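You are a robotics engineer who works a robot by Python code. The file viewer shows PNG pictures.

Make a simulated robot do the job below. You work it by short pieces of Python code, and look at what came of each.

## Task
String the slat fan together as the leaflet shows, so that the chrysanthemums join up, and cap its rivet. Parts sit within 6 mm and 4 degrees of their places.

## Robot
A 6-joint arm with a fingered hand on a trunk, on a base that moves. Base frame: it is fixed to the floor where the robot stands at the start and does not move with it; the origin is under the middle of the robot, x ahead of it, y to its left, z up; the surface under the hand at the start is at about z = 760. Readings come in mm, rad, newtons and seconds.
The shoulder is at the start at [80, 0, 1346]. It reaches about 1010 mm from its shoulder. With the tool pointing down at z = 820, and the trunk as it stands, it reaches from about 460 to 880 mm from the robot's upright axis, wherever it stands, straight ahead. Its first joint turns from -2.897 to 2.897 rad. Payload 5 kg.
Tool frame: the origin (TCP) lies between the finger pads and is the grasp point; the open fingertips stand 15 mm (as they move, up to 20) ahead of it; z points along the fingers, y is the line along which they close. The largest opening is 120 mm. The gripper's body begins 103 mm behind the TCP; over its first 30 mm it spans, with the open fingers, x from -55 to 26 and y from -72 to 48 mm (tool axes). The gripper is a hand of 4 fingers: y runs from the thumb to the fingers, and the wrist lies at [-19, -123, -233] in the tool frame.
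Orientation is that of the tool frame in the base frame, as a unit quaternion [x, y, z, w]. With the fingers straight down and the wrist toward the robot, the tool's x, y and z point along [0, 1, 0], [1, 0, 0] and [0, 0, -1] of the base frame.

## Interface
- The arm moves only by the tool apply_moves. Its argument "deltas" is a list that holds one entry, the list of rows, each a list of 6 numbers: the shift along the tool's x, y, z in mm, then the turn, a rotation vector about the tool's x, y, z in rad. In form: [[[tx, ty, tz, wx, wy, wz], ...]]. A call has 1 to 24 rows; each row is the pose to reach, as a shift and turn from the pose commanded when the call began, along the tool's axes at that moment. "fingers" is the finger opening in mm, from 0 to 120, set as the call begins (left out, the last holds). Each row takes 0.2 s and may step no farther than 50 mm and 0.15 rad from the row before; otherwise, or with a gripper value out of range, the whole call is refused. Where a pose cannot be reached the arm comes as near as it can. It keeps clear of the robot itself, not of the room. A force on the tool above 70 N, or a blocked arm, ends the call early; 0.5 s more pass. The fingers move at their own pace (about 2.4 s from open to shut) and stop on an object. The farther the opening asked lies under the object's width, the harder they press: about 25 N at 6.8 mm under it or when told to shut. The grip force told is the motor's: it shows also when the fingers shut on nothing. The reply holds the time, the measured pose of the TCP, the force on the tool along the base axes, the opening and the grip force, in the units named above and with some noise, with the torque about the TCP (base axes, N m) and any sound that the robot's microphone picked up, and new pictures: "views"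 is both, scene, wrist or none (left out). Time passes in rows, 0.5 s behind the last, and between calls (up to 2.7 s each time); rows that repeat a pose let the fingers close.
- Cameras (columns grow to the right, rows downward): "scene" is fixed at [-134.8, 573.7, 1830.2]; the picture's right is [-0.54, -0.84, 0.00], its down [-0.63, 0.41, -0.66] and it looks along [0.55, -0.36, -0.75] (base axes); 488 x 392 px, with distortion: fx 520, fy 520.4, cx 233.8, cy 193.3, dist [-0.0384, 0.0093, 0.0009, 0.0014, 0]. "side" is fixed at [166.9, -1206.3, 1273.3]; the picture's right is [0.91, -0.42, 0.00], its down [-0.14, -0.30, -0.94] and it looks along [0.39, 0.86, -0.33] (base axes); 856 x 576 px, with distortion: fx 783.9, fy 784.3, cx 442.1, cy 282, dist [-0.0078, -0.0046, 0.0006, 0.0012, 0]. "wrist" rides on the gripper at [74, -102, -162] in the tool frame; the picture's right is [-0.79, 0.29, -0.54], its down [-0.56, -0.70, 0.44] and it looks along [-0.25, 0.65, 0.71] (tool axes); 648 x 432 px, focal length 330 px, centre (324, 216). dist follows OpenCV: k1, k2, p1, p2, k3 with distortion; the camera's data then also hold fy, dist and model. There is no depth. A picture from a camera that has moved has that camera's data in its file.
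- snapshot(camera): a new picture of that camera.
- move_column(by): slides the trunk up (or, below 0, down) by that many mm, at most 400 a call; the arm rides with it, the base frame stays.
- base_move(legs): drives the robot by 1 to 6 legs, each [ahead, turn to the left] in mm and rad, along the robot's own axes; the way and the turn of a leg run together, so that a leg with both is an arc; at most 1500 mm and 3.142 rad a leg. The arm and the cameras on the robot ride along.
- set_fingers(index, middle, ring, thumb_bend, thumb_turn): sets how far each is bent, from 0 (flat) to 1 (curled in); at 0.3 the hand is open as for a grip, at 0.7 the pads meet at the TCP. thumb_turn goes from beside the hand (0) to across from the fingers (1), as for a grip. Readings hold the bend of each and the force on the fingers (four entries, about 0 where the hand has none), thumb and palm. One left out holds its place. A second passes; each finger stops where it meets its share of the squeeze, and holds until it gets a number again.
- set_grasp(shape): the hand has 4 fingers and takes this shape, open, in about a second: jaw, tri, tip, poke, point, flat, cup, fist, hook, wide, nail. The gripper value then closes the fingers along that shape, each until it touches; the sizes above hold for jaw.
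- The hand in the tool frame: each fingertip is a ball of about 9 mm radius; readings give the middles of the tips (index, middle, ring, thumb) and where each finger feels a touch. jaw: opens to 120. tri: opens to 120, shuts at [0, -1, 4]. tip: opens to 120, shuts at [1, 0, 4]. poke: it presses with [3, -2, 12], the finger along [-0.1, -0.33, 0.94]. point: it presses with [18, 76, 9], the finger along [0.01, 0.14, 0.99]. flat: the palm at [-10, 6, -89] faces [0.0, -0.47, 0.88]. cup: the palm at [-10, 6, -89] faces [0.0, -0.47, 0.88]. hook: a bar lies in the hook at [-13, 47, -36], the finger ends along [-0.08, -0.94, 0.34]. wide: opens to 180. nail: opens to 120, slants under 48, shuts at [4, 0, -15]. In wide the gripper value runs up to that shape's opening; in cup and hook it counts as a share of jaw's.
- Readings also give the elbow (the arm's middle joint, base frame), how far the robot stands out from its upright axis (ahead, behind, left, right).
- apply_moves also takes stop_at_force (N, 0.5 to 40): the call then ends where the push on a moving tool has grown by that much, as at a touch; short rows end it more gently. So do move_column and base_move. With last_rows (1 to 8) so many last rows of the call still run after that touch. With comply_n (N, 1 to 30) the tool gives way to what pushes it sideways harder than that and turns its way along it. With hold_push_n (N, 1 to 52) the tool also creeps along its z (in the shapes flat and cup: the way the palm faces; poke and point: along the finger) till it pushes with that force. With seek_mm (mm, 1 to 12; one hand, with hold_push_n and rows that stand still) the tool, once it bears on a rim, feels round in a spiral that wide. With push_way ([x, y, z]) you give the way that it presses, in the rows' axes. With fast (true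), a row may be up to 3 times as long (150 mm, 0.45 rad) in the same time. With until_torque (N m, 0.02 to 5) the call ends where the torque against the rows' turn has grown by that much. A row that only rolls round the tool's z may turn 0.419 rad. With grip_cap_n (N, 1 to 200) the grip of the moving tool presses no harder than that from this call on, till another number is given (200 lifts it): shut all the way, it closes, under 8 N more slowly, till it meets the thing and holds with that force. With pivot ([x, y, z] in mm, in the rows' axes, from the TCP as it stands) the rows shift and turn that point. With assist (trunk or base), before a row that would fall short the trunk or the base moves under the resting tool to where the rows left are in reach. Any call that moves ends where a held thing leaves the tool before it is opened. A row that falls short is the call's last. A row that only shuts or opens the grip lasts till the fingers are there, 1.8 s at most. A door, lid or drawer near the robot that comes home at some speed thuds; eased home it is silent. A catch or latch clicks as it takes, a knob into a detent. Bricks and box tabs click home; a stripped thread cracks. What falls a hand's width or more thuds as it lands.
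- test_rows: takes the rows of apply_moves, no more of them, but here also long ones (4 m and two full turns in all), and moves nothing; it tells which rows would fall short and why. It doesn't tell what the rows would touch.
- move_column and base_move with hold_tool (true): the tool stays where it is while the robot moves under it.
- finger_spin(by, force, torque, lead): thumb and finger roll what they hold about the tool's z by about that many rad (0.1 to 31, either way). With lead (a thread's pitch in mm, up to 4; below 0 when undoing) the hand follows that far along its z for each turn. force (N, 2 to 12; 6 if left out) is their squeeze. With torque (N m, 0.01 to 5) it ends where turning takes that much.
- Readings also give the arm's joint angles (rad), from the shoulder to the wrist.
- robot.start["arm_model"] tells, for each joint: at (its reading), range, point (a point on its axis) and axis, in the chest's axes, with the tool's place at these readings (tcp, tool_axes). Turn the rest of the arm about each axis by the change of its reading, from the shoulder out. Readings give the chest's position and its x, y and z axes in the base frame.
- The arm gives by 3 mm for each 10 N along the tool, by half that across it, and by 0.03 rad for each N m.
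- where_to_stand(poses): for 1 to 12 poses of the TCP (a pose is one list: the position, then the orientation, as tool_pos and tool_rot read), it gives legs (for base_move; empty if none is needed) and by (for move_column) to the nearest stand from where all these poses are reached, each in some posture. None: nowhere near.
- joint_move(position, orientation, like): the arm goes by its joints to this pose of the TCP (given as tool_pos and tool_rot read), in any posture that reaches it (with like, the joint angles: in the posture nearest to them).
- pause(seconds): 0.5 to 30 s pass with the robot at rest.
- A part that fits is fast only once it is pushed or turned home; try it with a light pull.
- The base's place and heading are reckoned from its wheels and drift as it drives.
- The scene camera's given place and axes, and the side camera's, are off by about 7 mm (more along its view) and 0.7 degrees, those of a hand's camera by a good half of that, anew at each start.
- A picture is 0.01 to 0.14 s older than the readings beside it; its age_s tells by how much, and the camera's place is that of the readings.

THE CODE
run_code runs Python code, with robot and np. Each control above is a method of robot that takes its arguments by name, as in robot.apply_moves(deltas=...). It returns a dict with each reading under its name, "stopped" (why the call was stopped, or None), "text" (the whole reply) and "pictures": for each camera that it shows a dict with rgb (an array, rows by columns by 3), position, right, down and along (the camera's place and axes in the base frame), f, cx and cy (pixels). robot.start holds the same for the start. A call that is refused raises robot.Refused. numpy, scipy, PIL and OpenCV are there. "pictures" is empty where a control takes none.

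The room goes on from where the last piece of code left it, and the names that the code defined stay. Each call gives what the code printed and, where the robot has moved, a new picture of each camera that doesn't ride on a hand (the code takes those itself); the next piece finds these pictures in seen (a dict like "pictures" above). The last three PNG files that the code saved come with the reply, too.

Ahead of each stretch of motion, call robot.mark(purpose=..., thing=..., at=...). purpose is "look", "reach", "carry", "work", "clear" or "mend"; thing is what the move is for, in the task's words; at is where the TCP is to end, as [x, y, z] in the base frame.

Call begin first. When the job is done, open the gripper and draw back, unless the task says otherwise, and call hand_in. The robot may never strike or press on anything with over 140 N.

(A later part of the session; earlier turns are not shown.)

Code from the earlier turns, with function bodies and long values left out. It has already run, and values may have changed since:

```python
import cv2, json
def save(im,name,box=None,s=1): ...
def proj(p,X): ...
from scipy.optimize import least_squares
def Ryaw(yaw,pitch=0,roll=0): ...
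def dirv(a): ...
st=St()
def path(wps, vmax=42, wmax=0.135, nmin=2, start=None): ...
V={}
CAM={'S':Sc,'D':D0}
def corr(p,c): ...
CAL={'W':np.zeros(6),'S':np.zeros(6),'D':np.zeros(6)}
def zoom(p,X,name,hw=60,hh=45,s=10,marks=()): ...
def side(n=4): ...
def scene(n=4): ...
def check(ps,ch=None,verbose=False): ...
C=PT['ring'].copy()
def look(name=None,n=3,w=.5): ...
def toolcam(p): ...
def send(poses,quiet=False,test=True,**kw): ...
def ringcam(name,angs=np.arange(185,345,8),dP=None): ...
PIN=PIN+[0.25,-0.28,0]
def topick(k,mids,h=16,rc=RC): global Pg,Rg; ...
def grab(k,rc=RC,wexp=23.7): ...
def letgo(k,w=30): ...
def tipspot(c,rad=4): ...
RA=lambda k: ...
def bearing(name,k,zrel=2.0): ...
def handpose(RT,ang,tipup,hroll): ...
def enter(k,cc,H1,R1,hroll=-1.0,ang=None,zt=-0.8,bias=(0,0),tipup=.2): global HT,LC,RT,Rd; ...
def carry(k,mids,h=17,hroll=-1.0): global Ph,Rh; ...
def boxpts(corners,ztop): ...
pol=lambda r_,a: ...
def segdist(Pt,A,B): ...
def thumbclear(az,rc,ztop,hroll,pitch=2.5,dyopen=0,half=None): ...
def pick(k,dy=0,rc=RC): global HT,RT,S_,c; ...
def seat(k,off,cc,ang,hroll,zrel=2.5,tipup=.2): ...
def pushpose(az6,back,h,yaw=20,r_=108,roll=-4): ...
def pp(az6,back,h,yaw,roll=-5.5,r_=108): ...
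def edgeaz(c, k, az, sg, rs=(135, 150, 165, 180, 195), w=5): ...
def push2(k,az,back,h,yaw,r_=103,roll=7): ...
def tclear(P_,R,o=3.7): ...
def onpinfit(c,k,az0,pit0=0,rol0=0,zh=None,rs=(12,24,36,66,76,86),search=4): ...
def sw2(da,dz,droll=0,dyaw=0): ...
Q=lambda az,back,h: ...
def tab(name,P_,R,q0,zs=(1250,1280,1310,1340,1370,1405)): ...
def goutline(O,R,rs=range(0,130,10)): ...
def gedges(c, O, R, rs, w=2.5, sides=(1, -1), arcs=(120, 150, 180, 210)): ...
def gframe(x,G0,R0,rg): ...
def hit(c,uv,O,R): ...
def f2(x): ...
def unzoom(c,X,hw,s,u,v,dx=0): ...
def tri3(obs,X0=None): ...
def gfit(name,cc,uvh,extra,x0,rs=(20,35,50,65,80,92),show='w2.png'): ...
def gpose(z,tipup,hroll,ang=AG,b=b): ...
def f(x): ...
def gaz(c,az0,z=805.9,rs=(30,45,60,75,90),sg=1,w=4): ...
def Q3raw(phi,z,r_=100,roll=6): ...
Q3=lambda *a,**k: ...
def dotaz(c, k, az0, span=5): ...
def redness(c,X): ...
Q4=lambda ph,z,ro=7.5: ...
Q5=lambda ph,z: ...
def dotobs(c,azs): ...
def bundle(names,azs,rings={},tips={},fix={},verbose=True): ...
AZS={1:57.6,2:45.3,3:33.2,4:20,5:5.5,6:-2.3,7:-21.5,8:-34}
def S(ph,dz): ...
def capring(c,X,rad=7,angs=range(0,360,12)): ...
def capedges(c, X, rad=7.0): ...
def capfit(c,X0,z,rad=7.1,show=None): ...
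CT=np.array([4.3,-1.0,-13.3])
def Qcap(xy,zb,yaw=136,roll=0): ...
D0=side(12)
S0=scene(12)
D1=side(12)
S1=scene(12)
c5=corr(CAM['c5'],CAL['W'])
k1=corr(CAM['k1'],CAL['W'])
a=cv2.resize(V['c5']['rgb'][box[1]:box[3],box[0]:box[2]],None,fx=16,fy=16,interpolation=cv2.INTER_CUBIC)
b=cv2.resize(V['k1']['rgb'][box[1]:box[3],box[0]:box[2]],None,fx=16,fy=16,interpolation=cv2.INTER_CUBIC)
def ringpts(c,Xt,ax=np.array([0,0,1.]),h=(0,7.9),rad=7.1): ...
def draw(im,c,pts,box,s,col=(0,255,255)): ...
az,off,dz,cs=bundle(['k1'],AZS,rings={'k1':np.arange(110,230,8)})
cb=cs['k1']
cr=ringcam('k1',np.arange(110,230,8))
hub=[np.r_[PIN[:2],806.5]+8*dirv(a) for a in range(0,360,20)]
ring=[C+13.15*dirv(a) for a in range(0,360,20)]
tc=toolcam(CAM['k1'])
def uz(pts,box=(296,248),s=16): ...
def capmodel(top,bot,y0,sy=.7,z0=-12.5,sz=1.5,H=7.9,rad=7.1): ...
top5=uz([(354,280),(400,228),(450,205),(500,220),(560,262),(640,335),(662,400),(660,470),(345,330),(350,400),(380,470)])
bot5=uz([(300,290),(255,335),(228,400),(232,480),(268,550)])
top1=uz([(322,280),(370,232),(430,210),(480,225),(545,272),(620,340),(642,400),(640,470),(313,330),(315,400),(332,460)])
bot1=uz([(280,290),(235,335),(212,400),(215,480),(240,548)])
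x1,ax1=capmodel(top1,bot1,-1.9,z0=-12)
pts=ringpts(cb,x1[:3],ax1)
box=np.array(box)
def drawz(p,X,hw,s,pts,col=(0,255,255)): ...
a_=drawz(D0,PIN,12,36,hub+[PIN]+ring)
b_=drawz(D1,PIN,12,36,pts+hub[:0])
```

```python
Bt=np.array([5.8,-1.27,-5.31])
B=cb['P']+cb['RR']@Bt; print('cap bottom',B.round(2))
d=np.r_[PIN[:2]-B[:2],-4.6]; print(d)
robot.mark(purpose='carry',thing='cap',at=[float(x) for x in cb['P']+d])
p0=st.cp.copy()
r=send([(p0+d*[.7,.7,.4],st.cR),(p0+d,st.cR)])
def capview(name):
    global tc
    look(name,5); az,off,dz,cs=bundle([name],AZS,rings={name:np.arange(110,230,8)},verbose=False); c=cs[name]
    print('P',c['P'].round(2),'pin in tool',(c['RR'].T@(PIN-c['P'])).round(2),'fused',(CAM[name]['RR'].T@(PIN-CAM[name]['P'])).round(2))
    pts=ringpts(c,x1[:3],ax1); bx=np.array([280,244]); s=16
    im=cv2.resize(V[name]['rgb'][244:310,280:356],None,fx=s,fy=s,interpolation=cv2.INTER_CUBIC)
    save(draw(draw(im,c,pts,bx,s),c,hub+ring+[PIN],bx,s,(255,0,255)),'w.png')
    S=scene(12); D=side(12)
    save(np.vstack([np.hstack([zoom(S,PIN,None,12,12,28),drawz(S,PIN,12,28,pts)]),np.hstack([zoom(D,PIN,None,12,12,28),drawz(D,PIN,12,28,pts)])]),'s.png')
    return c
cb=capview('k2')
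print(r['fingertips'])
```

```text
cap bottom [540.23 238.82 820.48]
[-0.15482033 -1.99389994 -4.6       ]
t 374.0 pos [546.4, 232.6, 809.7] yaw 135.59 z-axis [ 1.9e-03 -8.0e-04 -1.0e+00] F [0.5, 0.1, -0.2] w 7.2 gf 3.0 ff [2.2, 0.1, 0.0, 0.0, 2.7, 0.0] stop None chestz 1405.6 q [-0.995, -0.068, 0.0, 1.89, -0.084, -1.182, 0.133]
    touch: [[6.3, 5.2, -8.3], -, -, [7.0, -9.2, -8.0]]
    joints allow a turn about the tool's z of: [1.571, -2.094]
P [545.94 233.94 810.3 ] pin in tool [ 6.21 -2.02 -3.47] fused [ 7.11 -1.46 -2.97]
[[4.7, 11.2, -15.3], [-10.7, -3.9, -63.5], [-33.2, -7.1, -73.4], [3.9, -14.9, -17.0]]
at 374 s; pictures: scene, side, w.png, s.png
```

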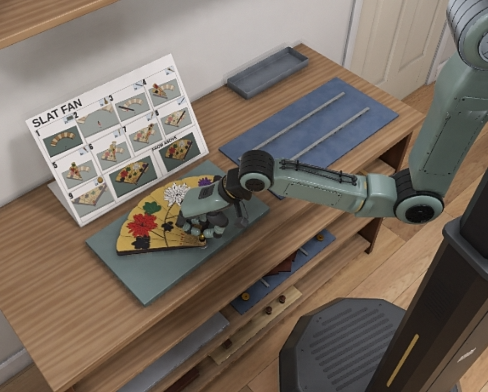

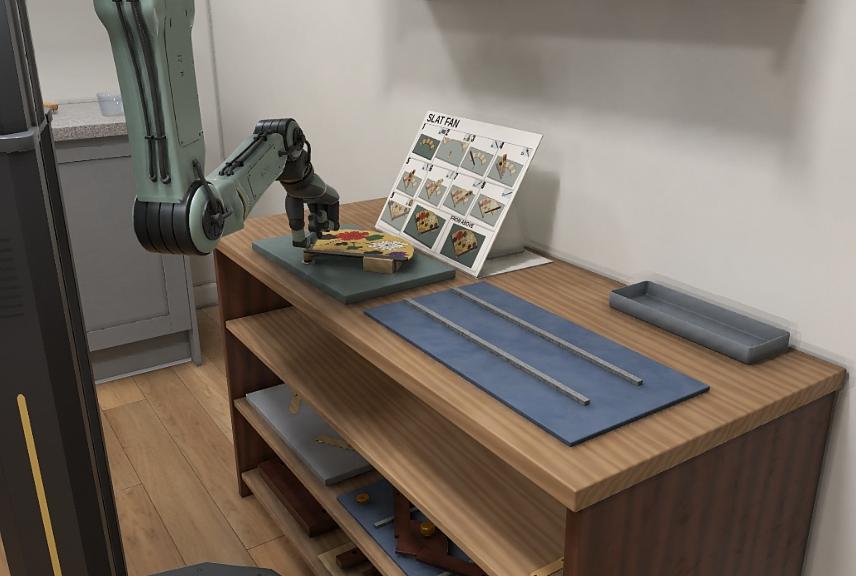

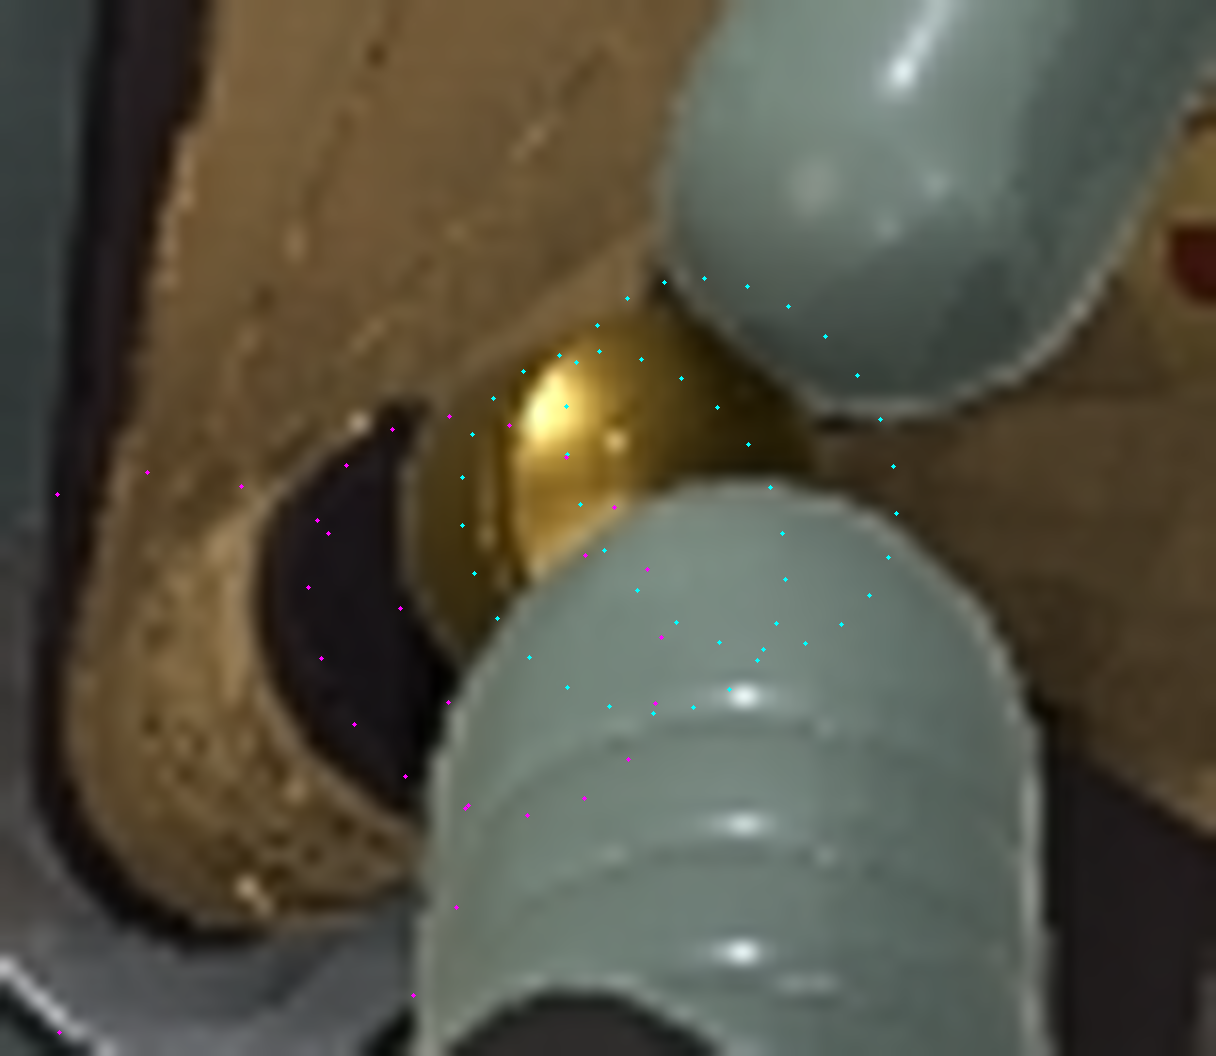

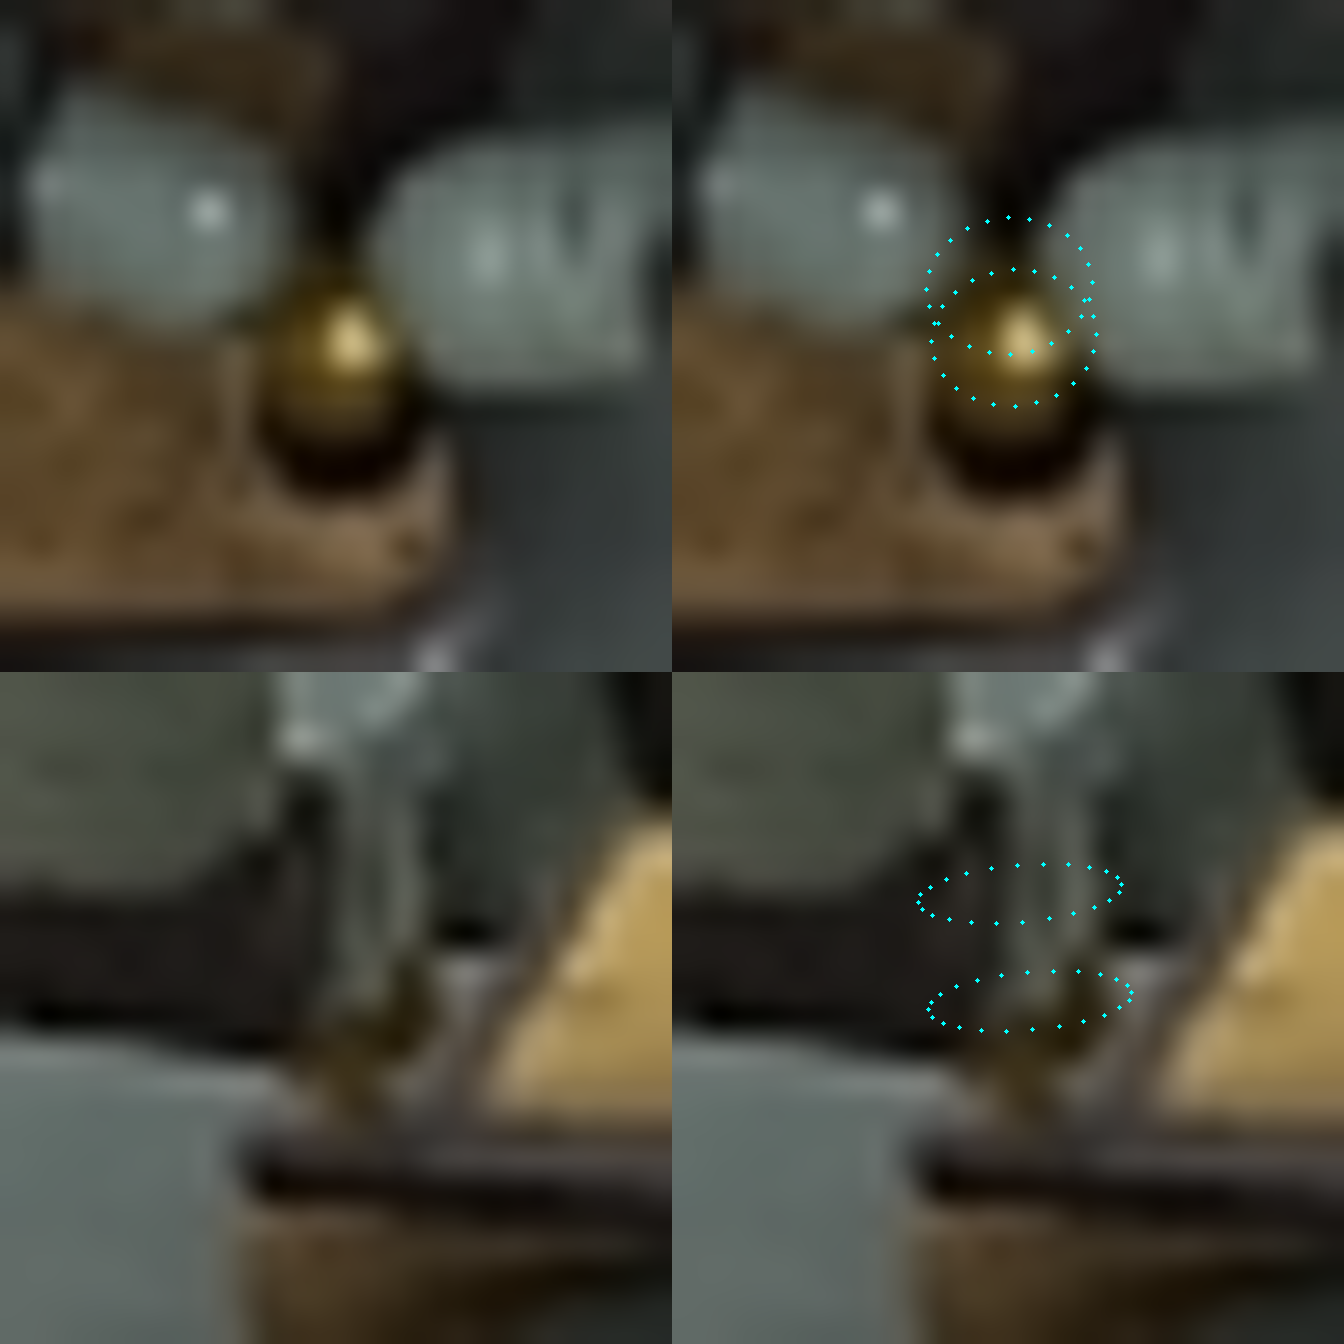

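```python
tc=toolcam(CAM['k2'])
top2=uz([(545,385),(590,335),(640,308),(690,322),(745,365),(800,415),(818,460),(512,440),(506,500),(515,560)],(280,244))
bot2=uz([(470,385),(430,425),(408,490),(410,560),(435,625),(460,660)],(280,244))
x2,ax2=capmodel(top2,bot2,-1.6,sy=.5,z0=-9.8,sz=2)
x1,ax1=x2,ax2
pts=ringpts(cb,x1[:3],ax1); bx=np.array([280,244])
im=cv2.resize(V['k2']['rgb'][244:310,280:356],None,fx=16,fy=16,interpolation=cv2.INTER_CUBIC)
save(draw(im,cb,pts,bx,16),'w.png')
S=scene(12); D=side(12)
save(np.vstack([np.hstack([zoom(S,PIN,None,12,12,28),drawz(S,PIN,12,28,pts)]),np.hstack([zoom(D,PIN,None,12,12,28),drawz(D,PIN,12,28,pts)])]),'s.png')
print('bottom',cb['P']+cb['RR']@(x2[:3]+7.9*ax2),PIN)
```

```text
fit [ 5.95 -1.54 -8.85  2.26  9.3   6.96] cost 5.6 bottom centre [ 6.25 -0.28 -1.06]
bottom [541.26199081 238.10604591 811.34565457] [540.07271223 236.83045879 813.7566323 ]
at 374 s; pictures: w.png, s.png
```

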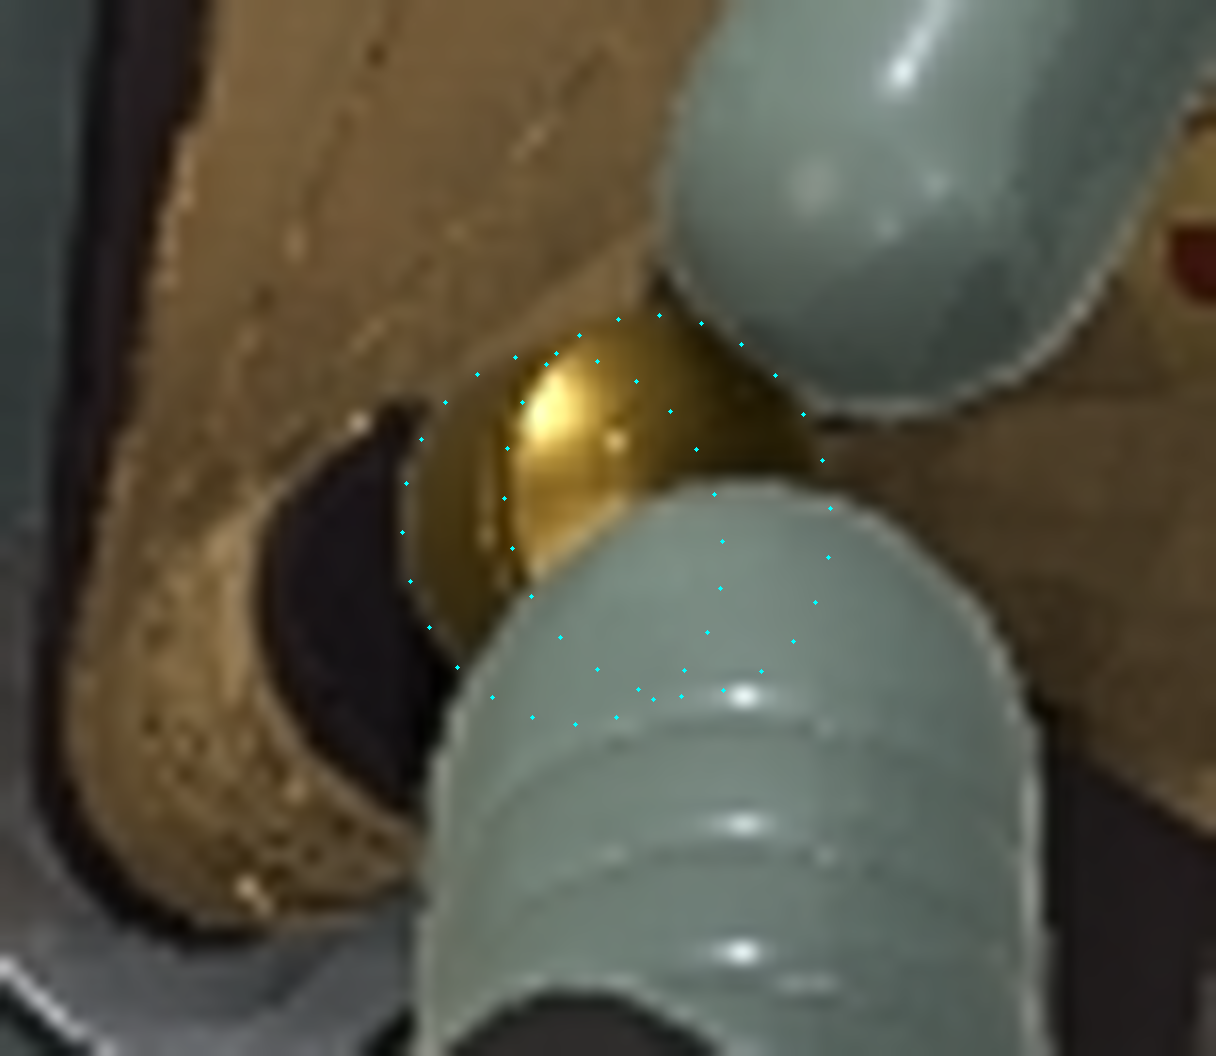

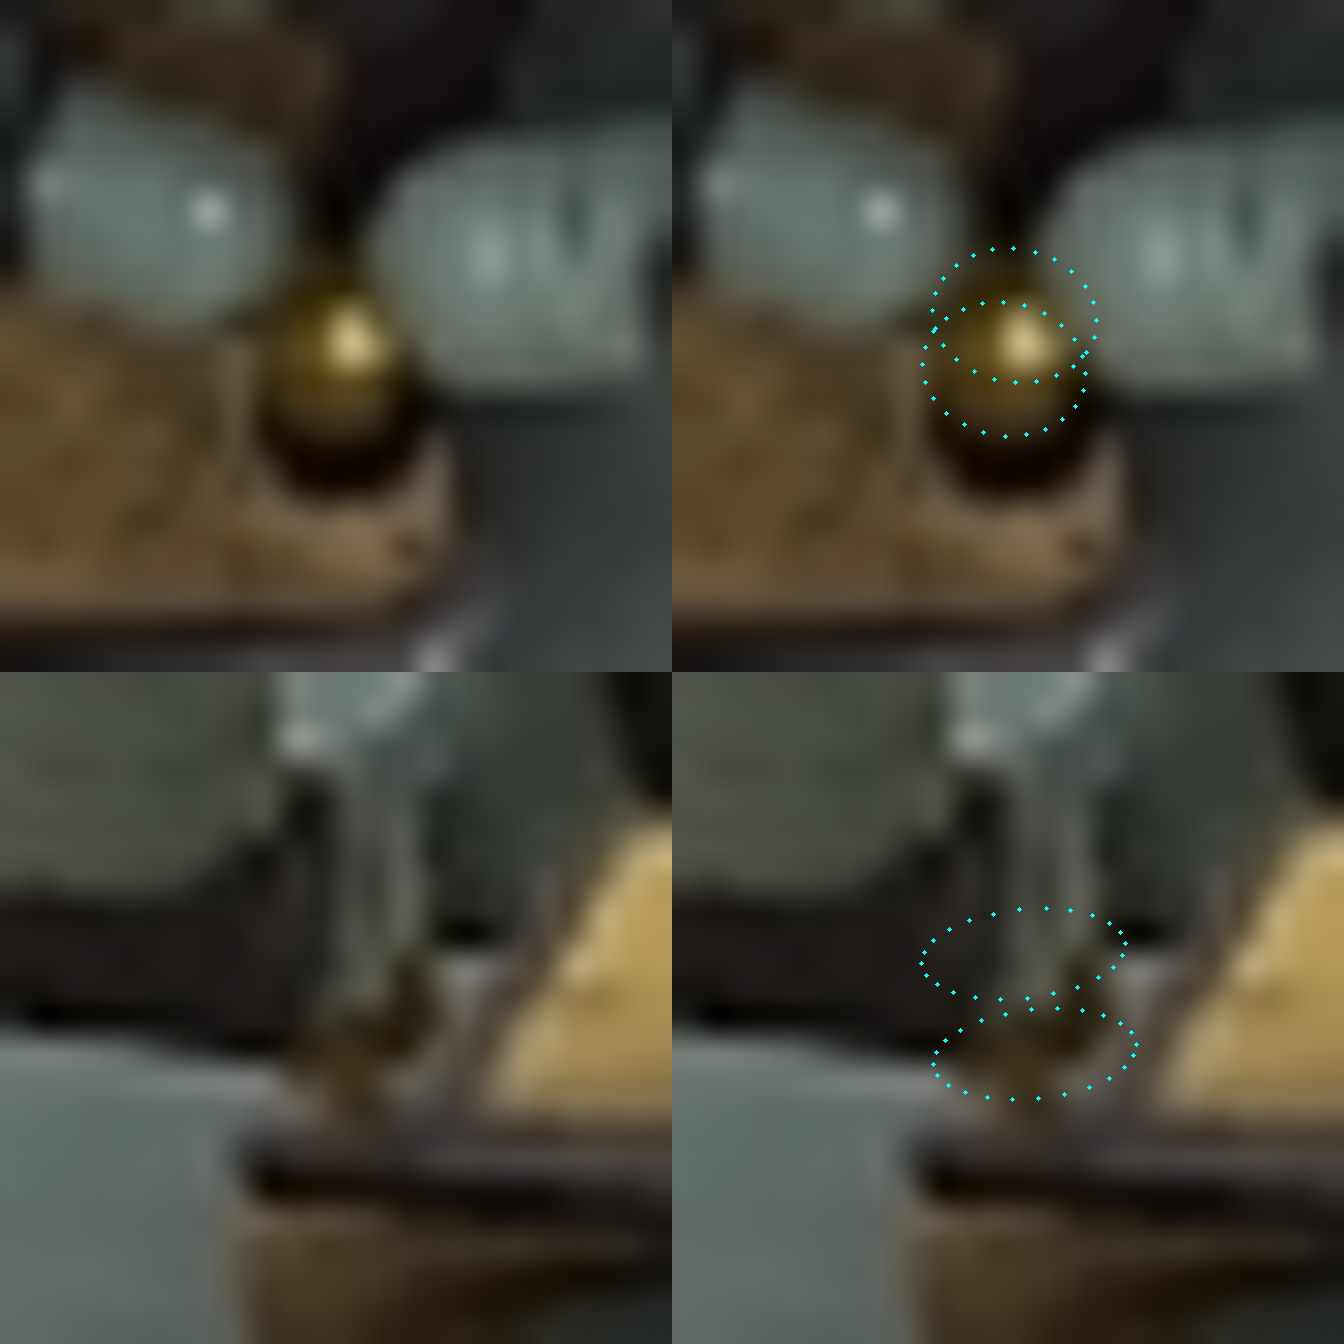

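```python
robot.mark(purpose='work',thing='cap',at=[545.9,234.0,800.0])
p0=st.cp.copy()
r=send([(p0-[0,0,h],st.cR) for h in (3,5.5,7.5,9,10.2,11.3,12.3)],test=False,stop_at_force=7)
print(r['text'])
cb=capview('k3')
```

```text
t 375.6 pos [547.4, 234.0, 804.6] yaw 135.59 z-axis [ 4.5e-03  3.0e-04 -1.0e+00] F [0.8, 0.1, 2.8] w 6.2 gf 3.3 ff [3.2, 0.0, 0.1, 0.0, 3.0, 0.0] stop stopped in row 6: the force on the tool changed by as much as was asked; the commanded pose now lies on the row's line, as far along as the tool got chestz 1405.7 q [-0.995, -0.07, 0.0, 1.874, -0.084, -1.162, 0.134]
    touch: [[5.8, 5.3, -8.3], -, -, [6.6, -8.7, -8.9]]
    joints allow a turn about the tool's z of: [1.745, -2.094]
    heard: snap
    stopped in row 6: the force on the tool changed by as much as was asked; the commanded pose now lies on the row's line, as far along as the tool got
time: 375.6
tool_pos: [547.4, 234.0, 804.6]
tool_rot: [0.378, 0.926, 0.001, 0.002]
wrist_force: [0.8, 0.1, 2.8]
wrist_torque: [0.04, 0.05, -0.01]
gripper_width: 6.2
gripper_force: 3.3
shape: nail
bend: [0.75, 0.97, 0.99, 0.48, 1.0]
finger forces: [3.2, 0.0, 0.1, 0.0, 3.0, 0.0]
fingertips: [[5.6, 10.4, -15.0], [-10.7, -3.9, -63.5], [-33.2, -7.1, -73.4], [3.4, -15.0, -17.4]]
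touch: [[5.8, 5.3, -8.3], -, -, [6.6, -8.7, -8.9]]
joint angles: [-0.995, -0.07, 0.0, 1.874, -0.084, -1.162, 0.134]
elbow: [272.7, -138.9, 995.0]
joints allow a turn about the tool's z of: [1.745, -2.094]
trunk travel left (down, up): [-685.0, 155.0]
robot x, y, heading: [185.7, -138.8, -0.071]
stands out: [405.0, 296.0, 457.0, 338.0]
chest position: [183.0, -141.1, 1405.7]
chest axes: [[0.9974, -0.0718, 0.0001], [0.0718, 0.9974, 0.0003], [-0.0001, -0.0003, 1.0]]
heard: snap
stopped in row 6: the force on the tool changed by as much as was asked; the commanded pose now lies on the row's line, as far along as the tool got
P [546.67 233.87 803.48] pin in tool [  6.75  -2.48 -10.3 ] fused [ 7.1  -3.39 -9.24]
at 376 s; pictures: scene, side, w.png, s.png
```

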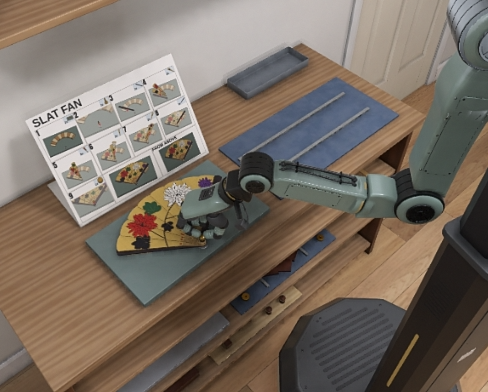

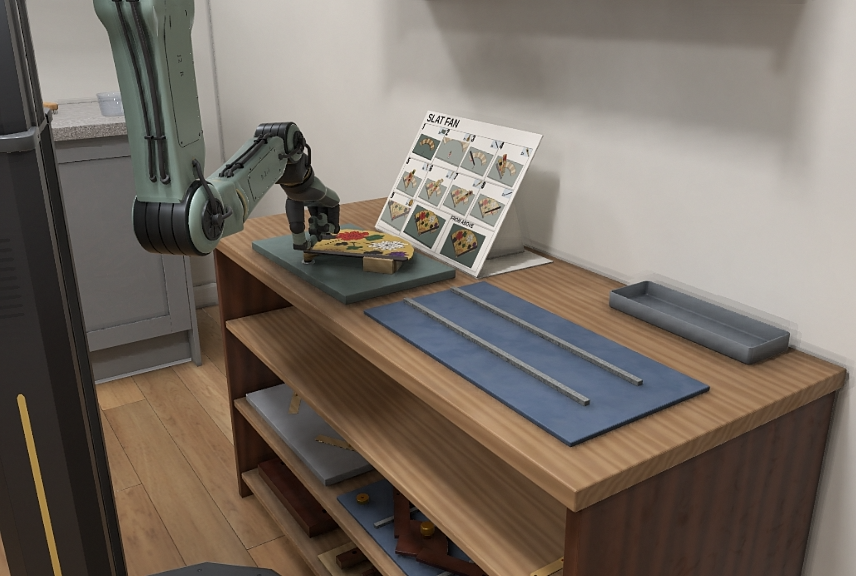

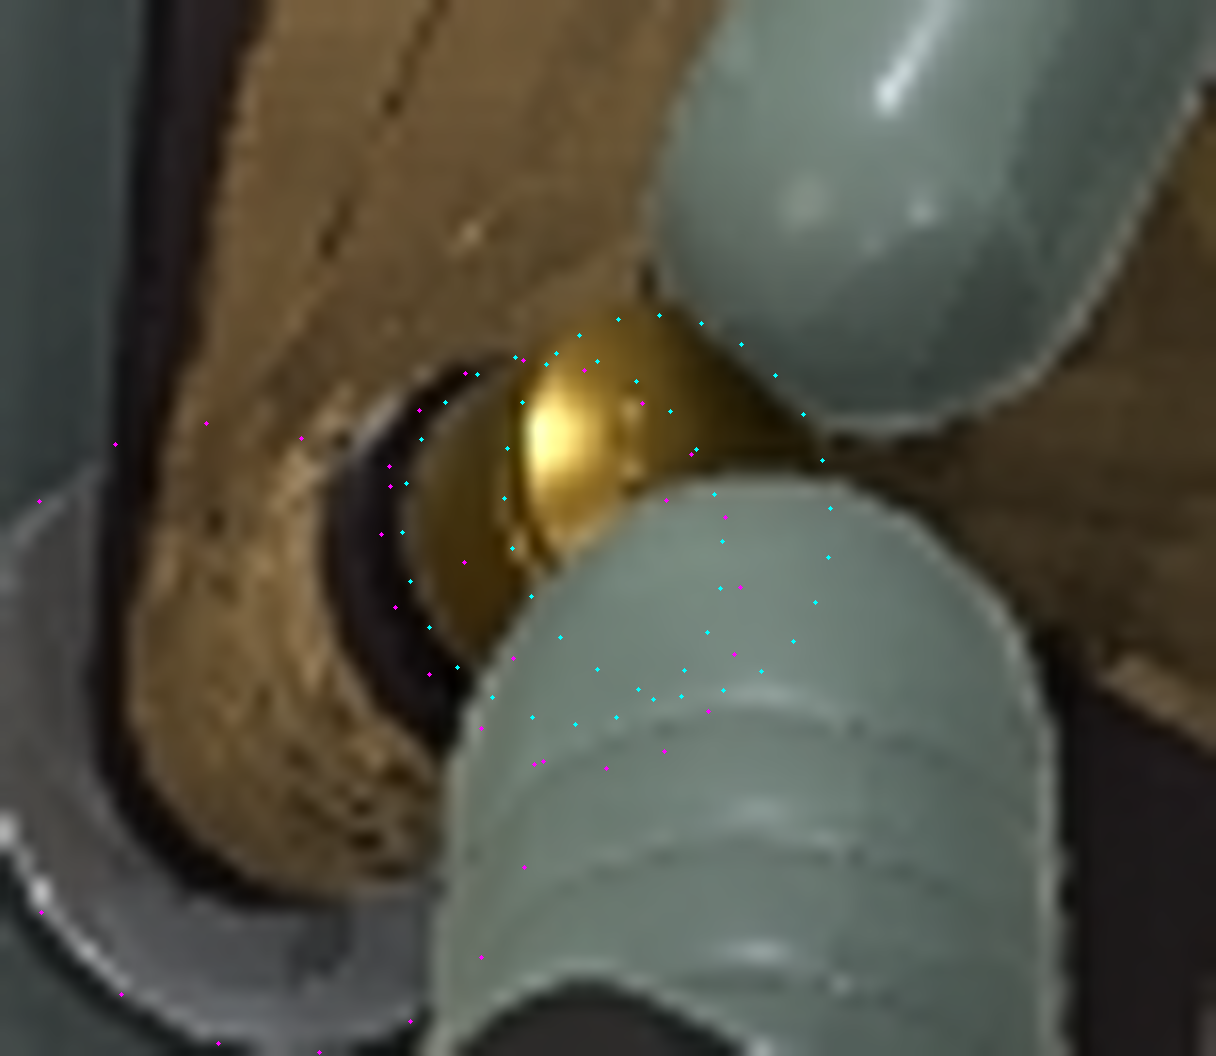

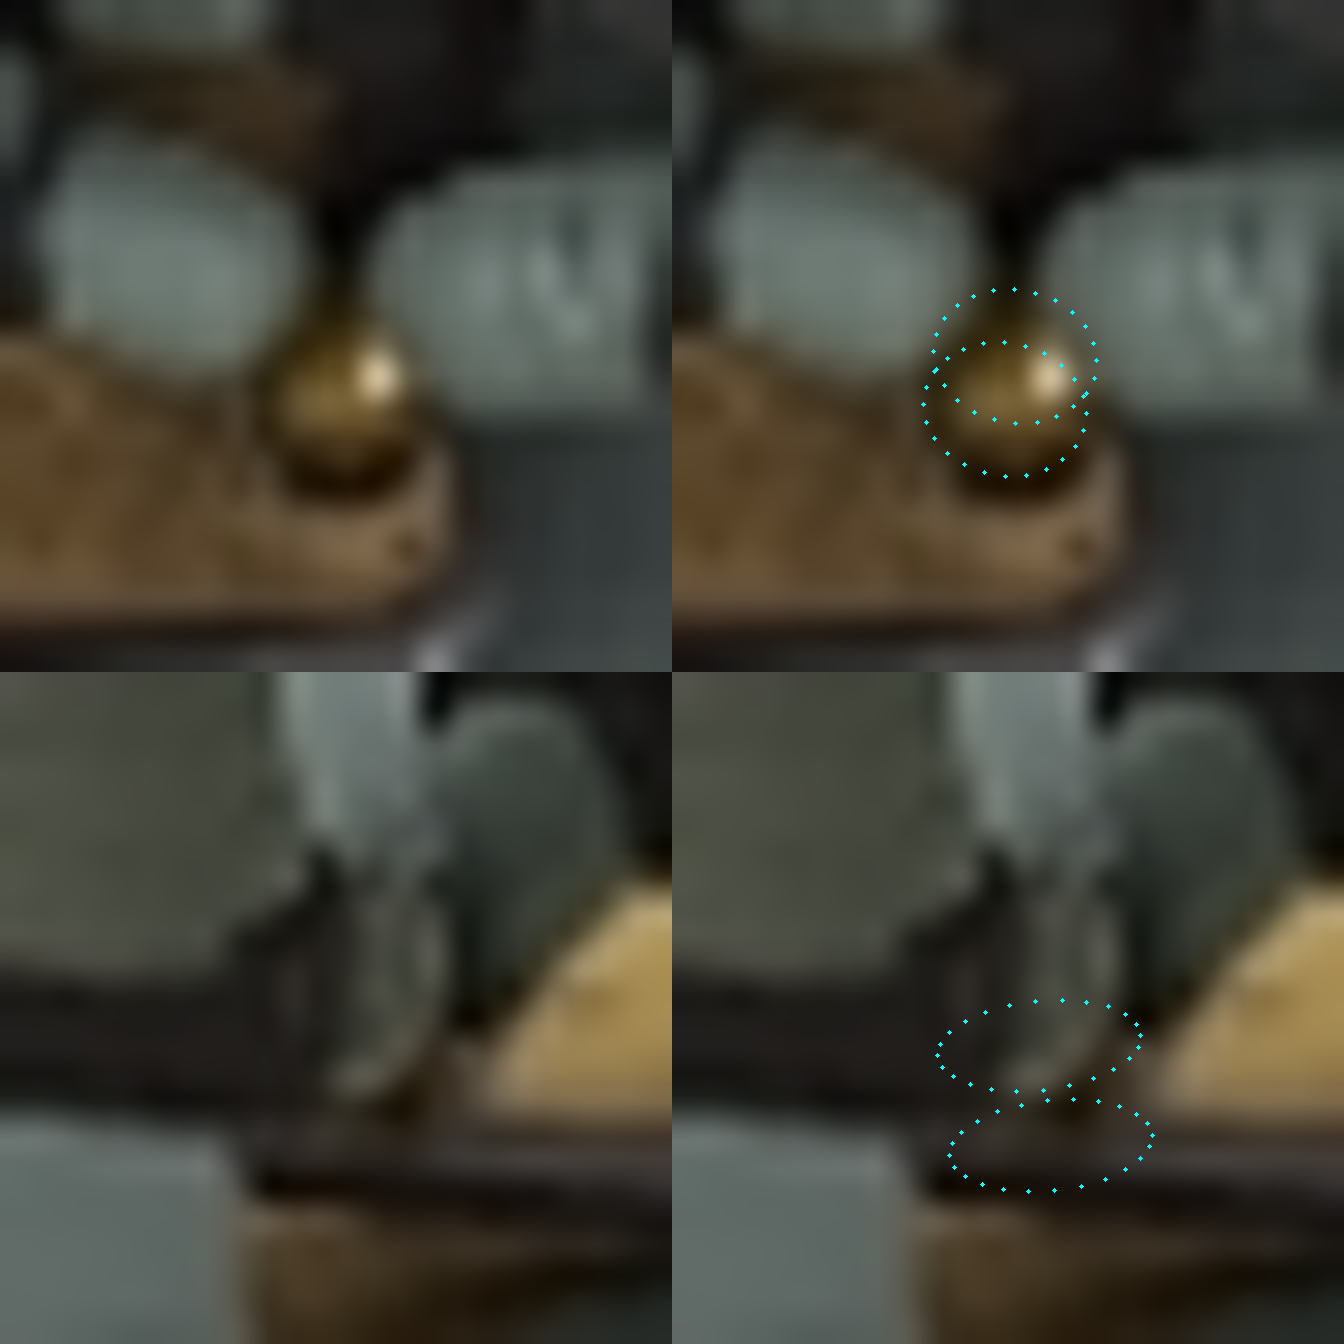

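```python
robot.mark(purpose='work',thing='cap',at=[546.7,233.9,806.5])
p0=st.cp.copy(); print(p0)
r=send([(p0+[0,0,h],st.cR) for h in (1.6,3.0)],test=False)
print(r['fingertips'])
cb=capview('k4')
```

```text
[547.4 234.  804.6]
t 376.5 pos [546.5, 232.2, 806.7] yaw 135.59 z-axis [ 0.0037 -0.0015 -1.    ] F [-0.5, 0.1, -1.6] w 5.0 gf 2.9 ff [1.5, 0.1, 0.0, 0.0, 1.8, 0.1] stop None chestz 1405.6 q [-0.995, -0.07, 0.0, 1.88, -0.086, -1.169, 0.133]
    touch: [[4.7, 5.2, -6.8], -, -, [9.8, -9.0, -8.4]]
    joints allow a turn about the tool's z of: [1.745, -2.094]
[[5.6, 11.0, -14.2], [-11.0, -4.3, -63.4], [-33.4, -7.0, -71.7], [3.4, -15.0, -17.4]]
P [546.49 233.66 805.83] pin in tool [ 6.76 -2.22 -7.95] fused [ 7.68 -2.   -7.19]
at 377 s; pictures: scene, side, w.png, s.png
```

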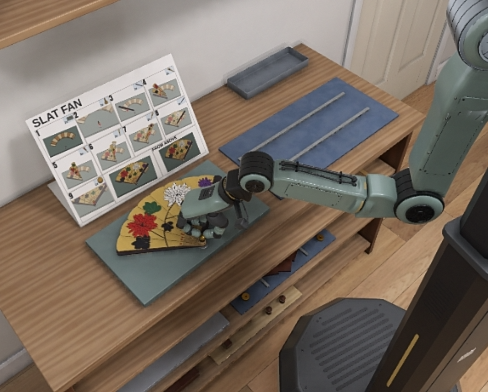

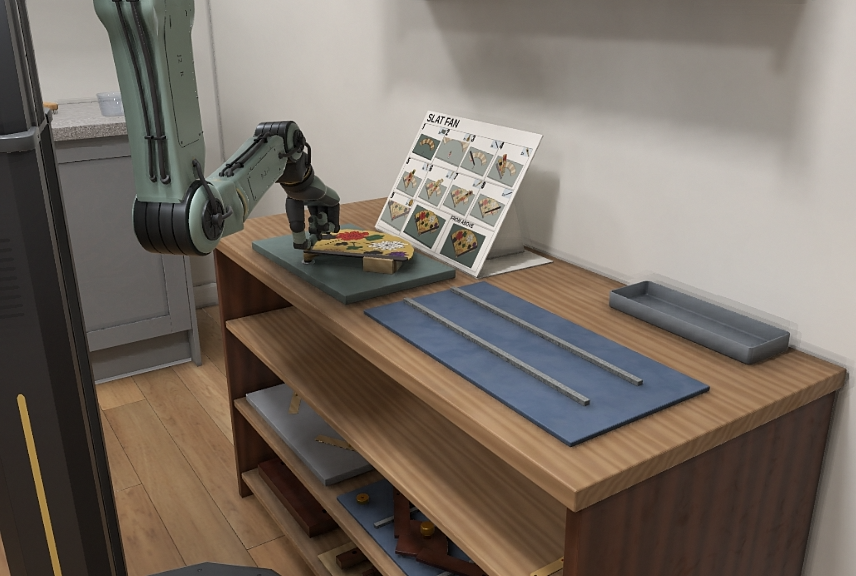

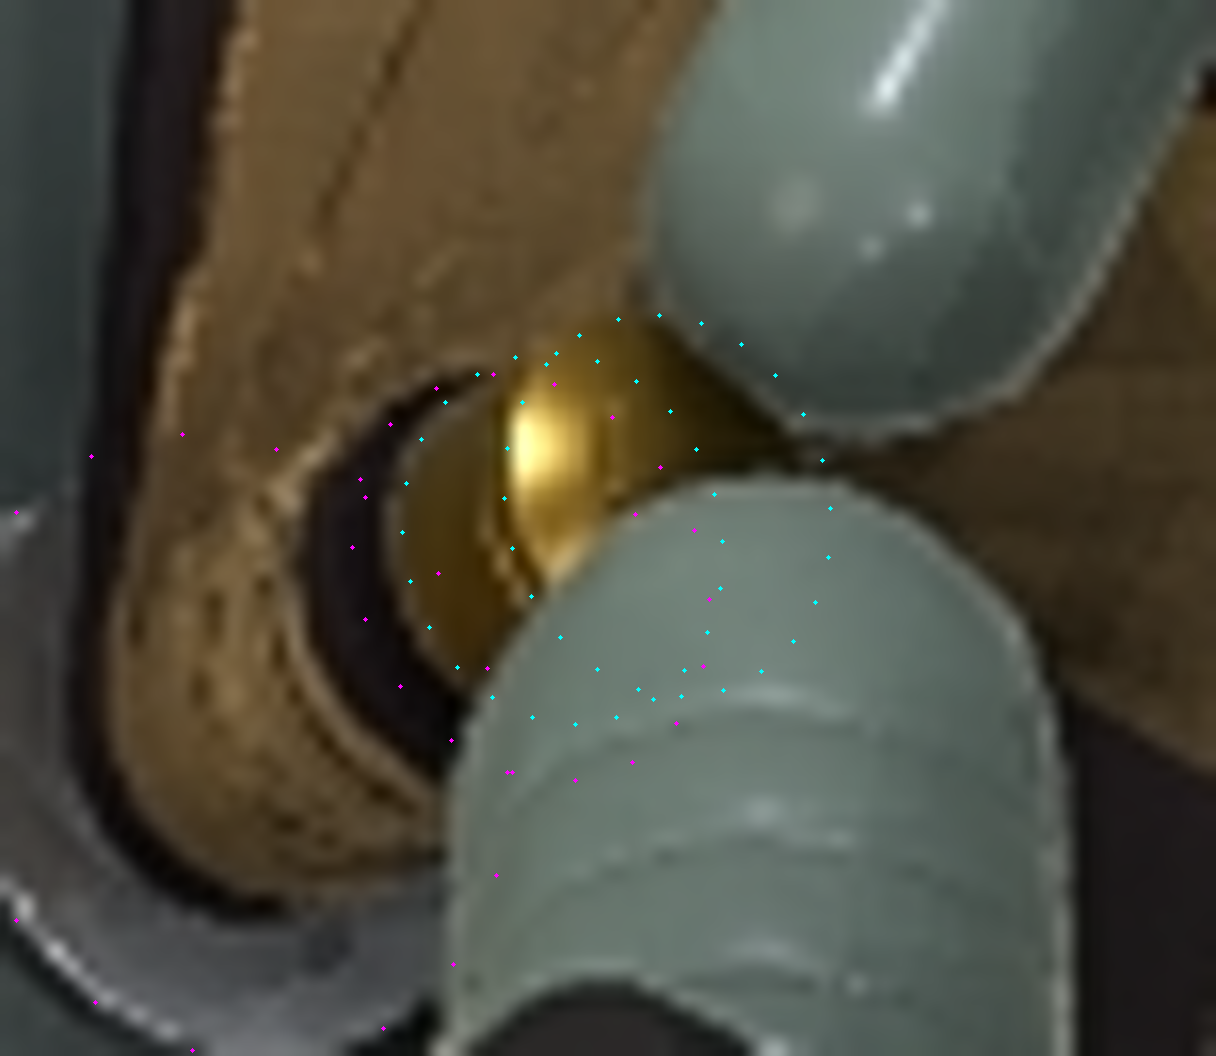

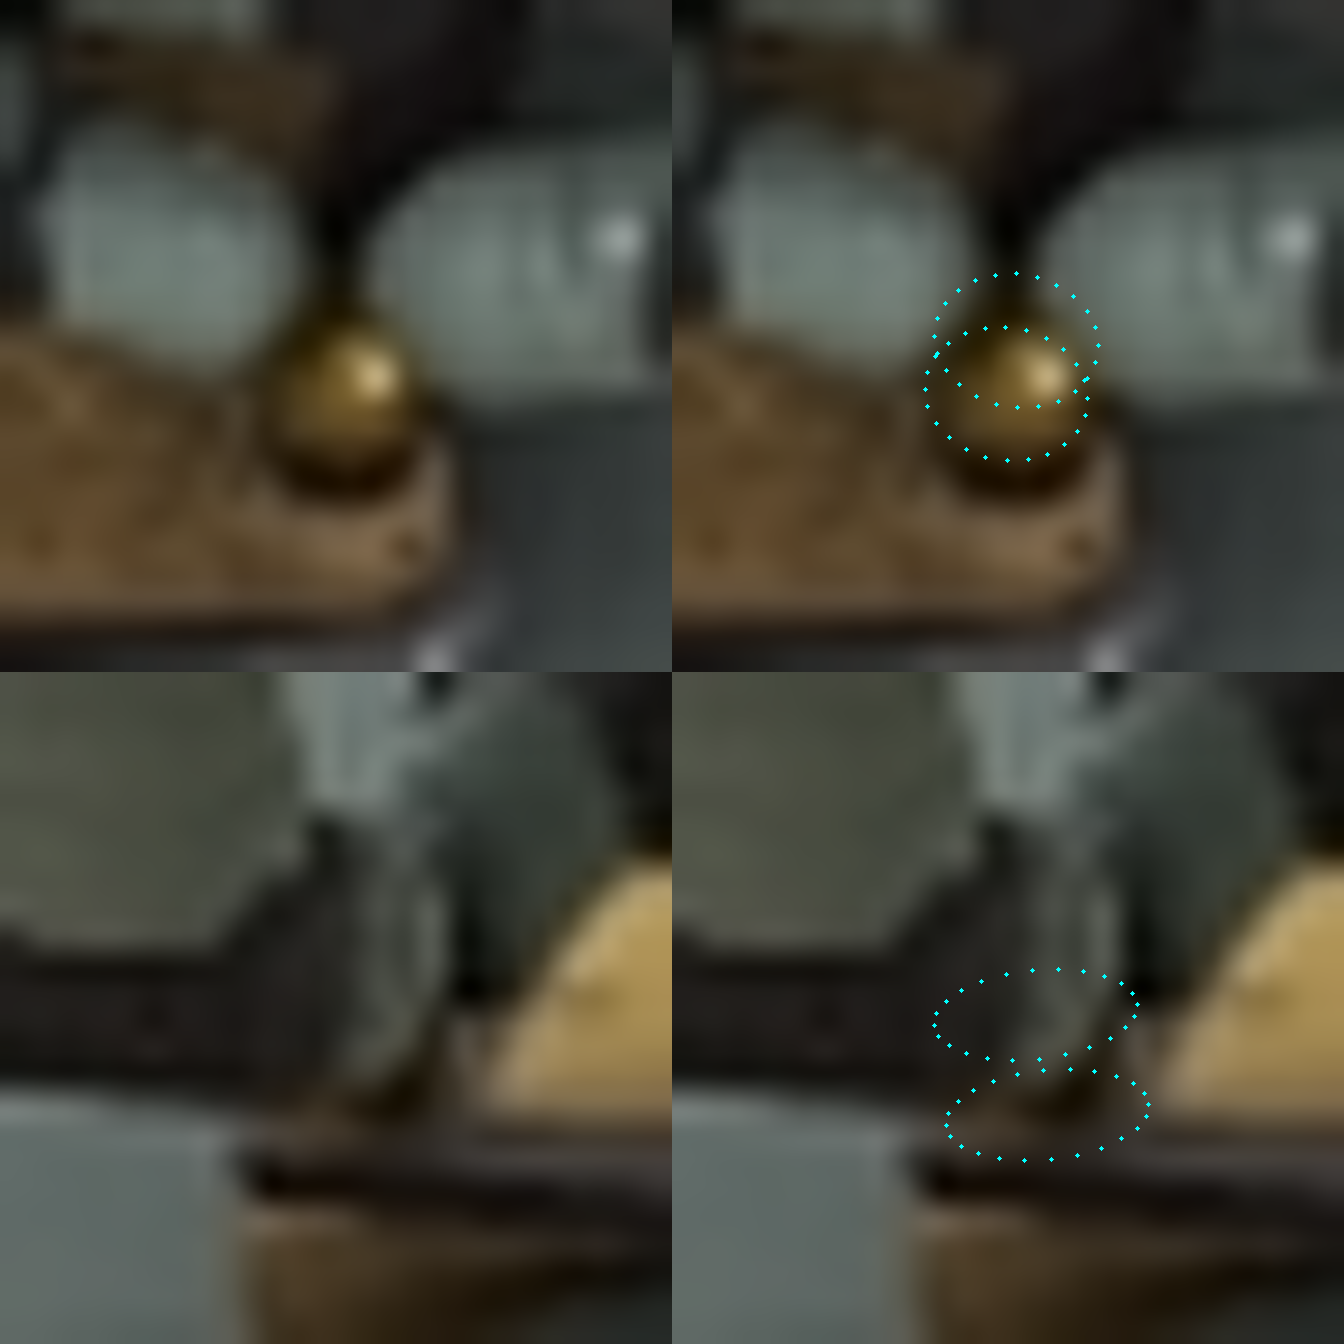

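```python
p0=st.cp.copy(); R0=st.cR.copy()
ps=[(p0,R0),(p0+[0,0,1],R0)]+path([(p0+[0,0,28],R0),(np.array([548,170,895.]),Ryaw(136)),(np.array([550,10,945.]),Ryaw(138))],vmax=42,start=(p0+[0,0,1],R0))
o=check(ps); print(len(ps)); print(np.array([p for p,_ in ps]).round(1)[:6])
if o[:,6].max()<1 and o[:,1].min()>-.28:
    robot.mark(purpose='clear',thing='cap',at=[550,10,945])
    r=send(ps,fingers=32)
    c=look('f1',5); save(V['f1']['rgb'],'w.png',s=3)
    S=scene(12); zoom(S,C+100*dirv(10),'z.png',70,55,9)
    D=side(12); save(np.hstack([zoom(D0,PIN,None,20,16,20),zoom(D,PIN,None,20,16,20)]),'d.png')
```

```text
max err 0.0 qmin [-0.99 -0.26  1.88 -0.09 -1.66 -0.47] qmax [-0.3  -0.06  2.49  0.35 -1.17  0.13]
11
[[547.4 234.  807.6]
 [547.4 234.  808.6]
 [547.4 234.  824.1]
 [547.5 227.2 853.6]
 [547.7 198.1 878.8]
 [548.1 164.4 897.9]]
t 380.3 pos [549.7, 9.0, 945.8] yaw 138.06 z-axis [-0.0075  0.0029 -1.    ] F [0.2, 0.3, -0.1] w 31.9 gf 0.1 ff [0.1, 0.0, 0.0, 0.1, 0.0, 0.0] stop None chestz 1405.6 q [-0.3, -0.26, 0.0, 2.487, 0.358, -1.67, -0.471]
    joints allow a turn about the tool's z of: [0.0, -0.524]
z.png box (107, 165) s 9
at 380 s; pictures: scene, side, w.png, z.png, d.png
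```

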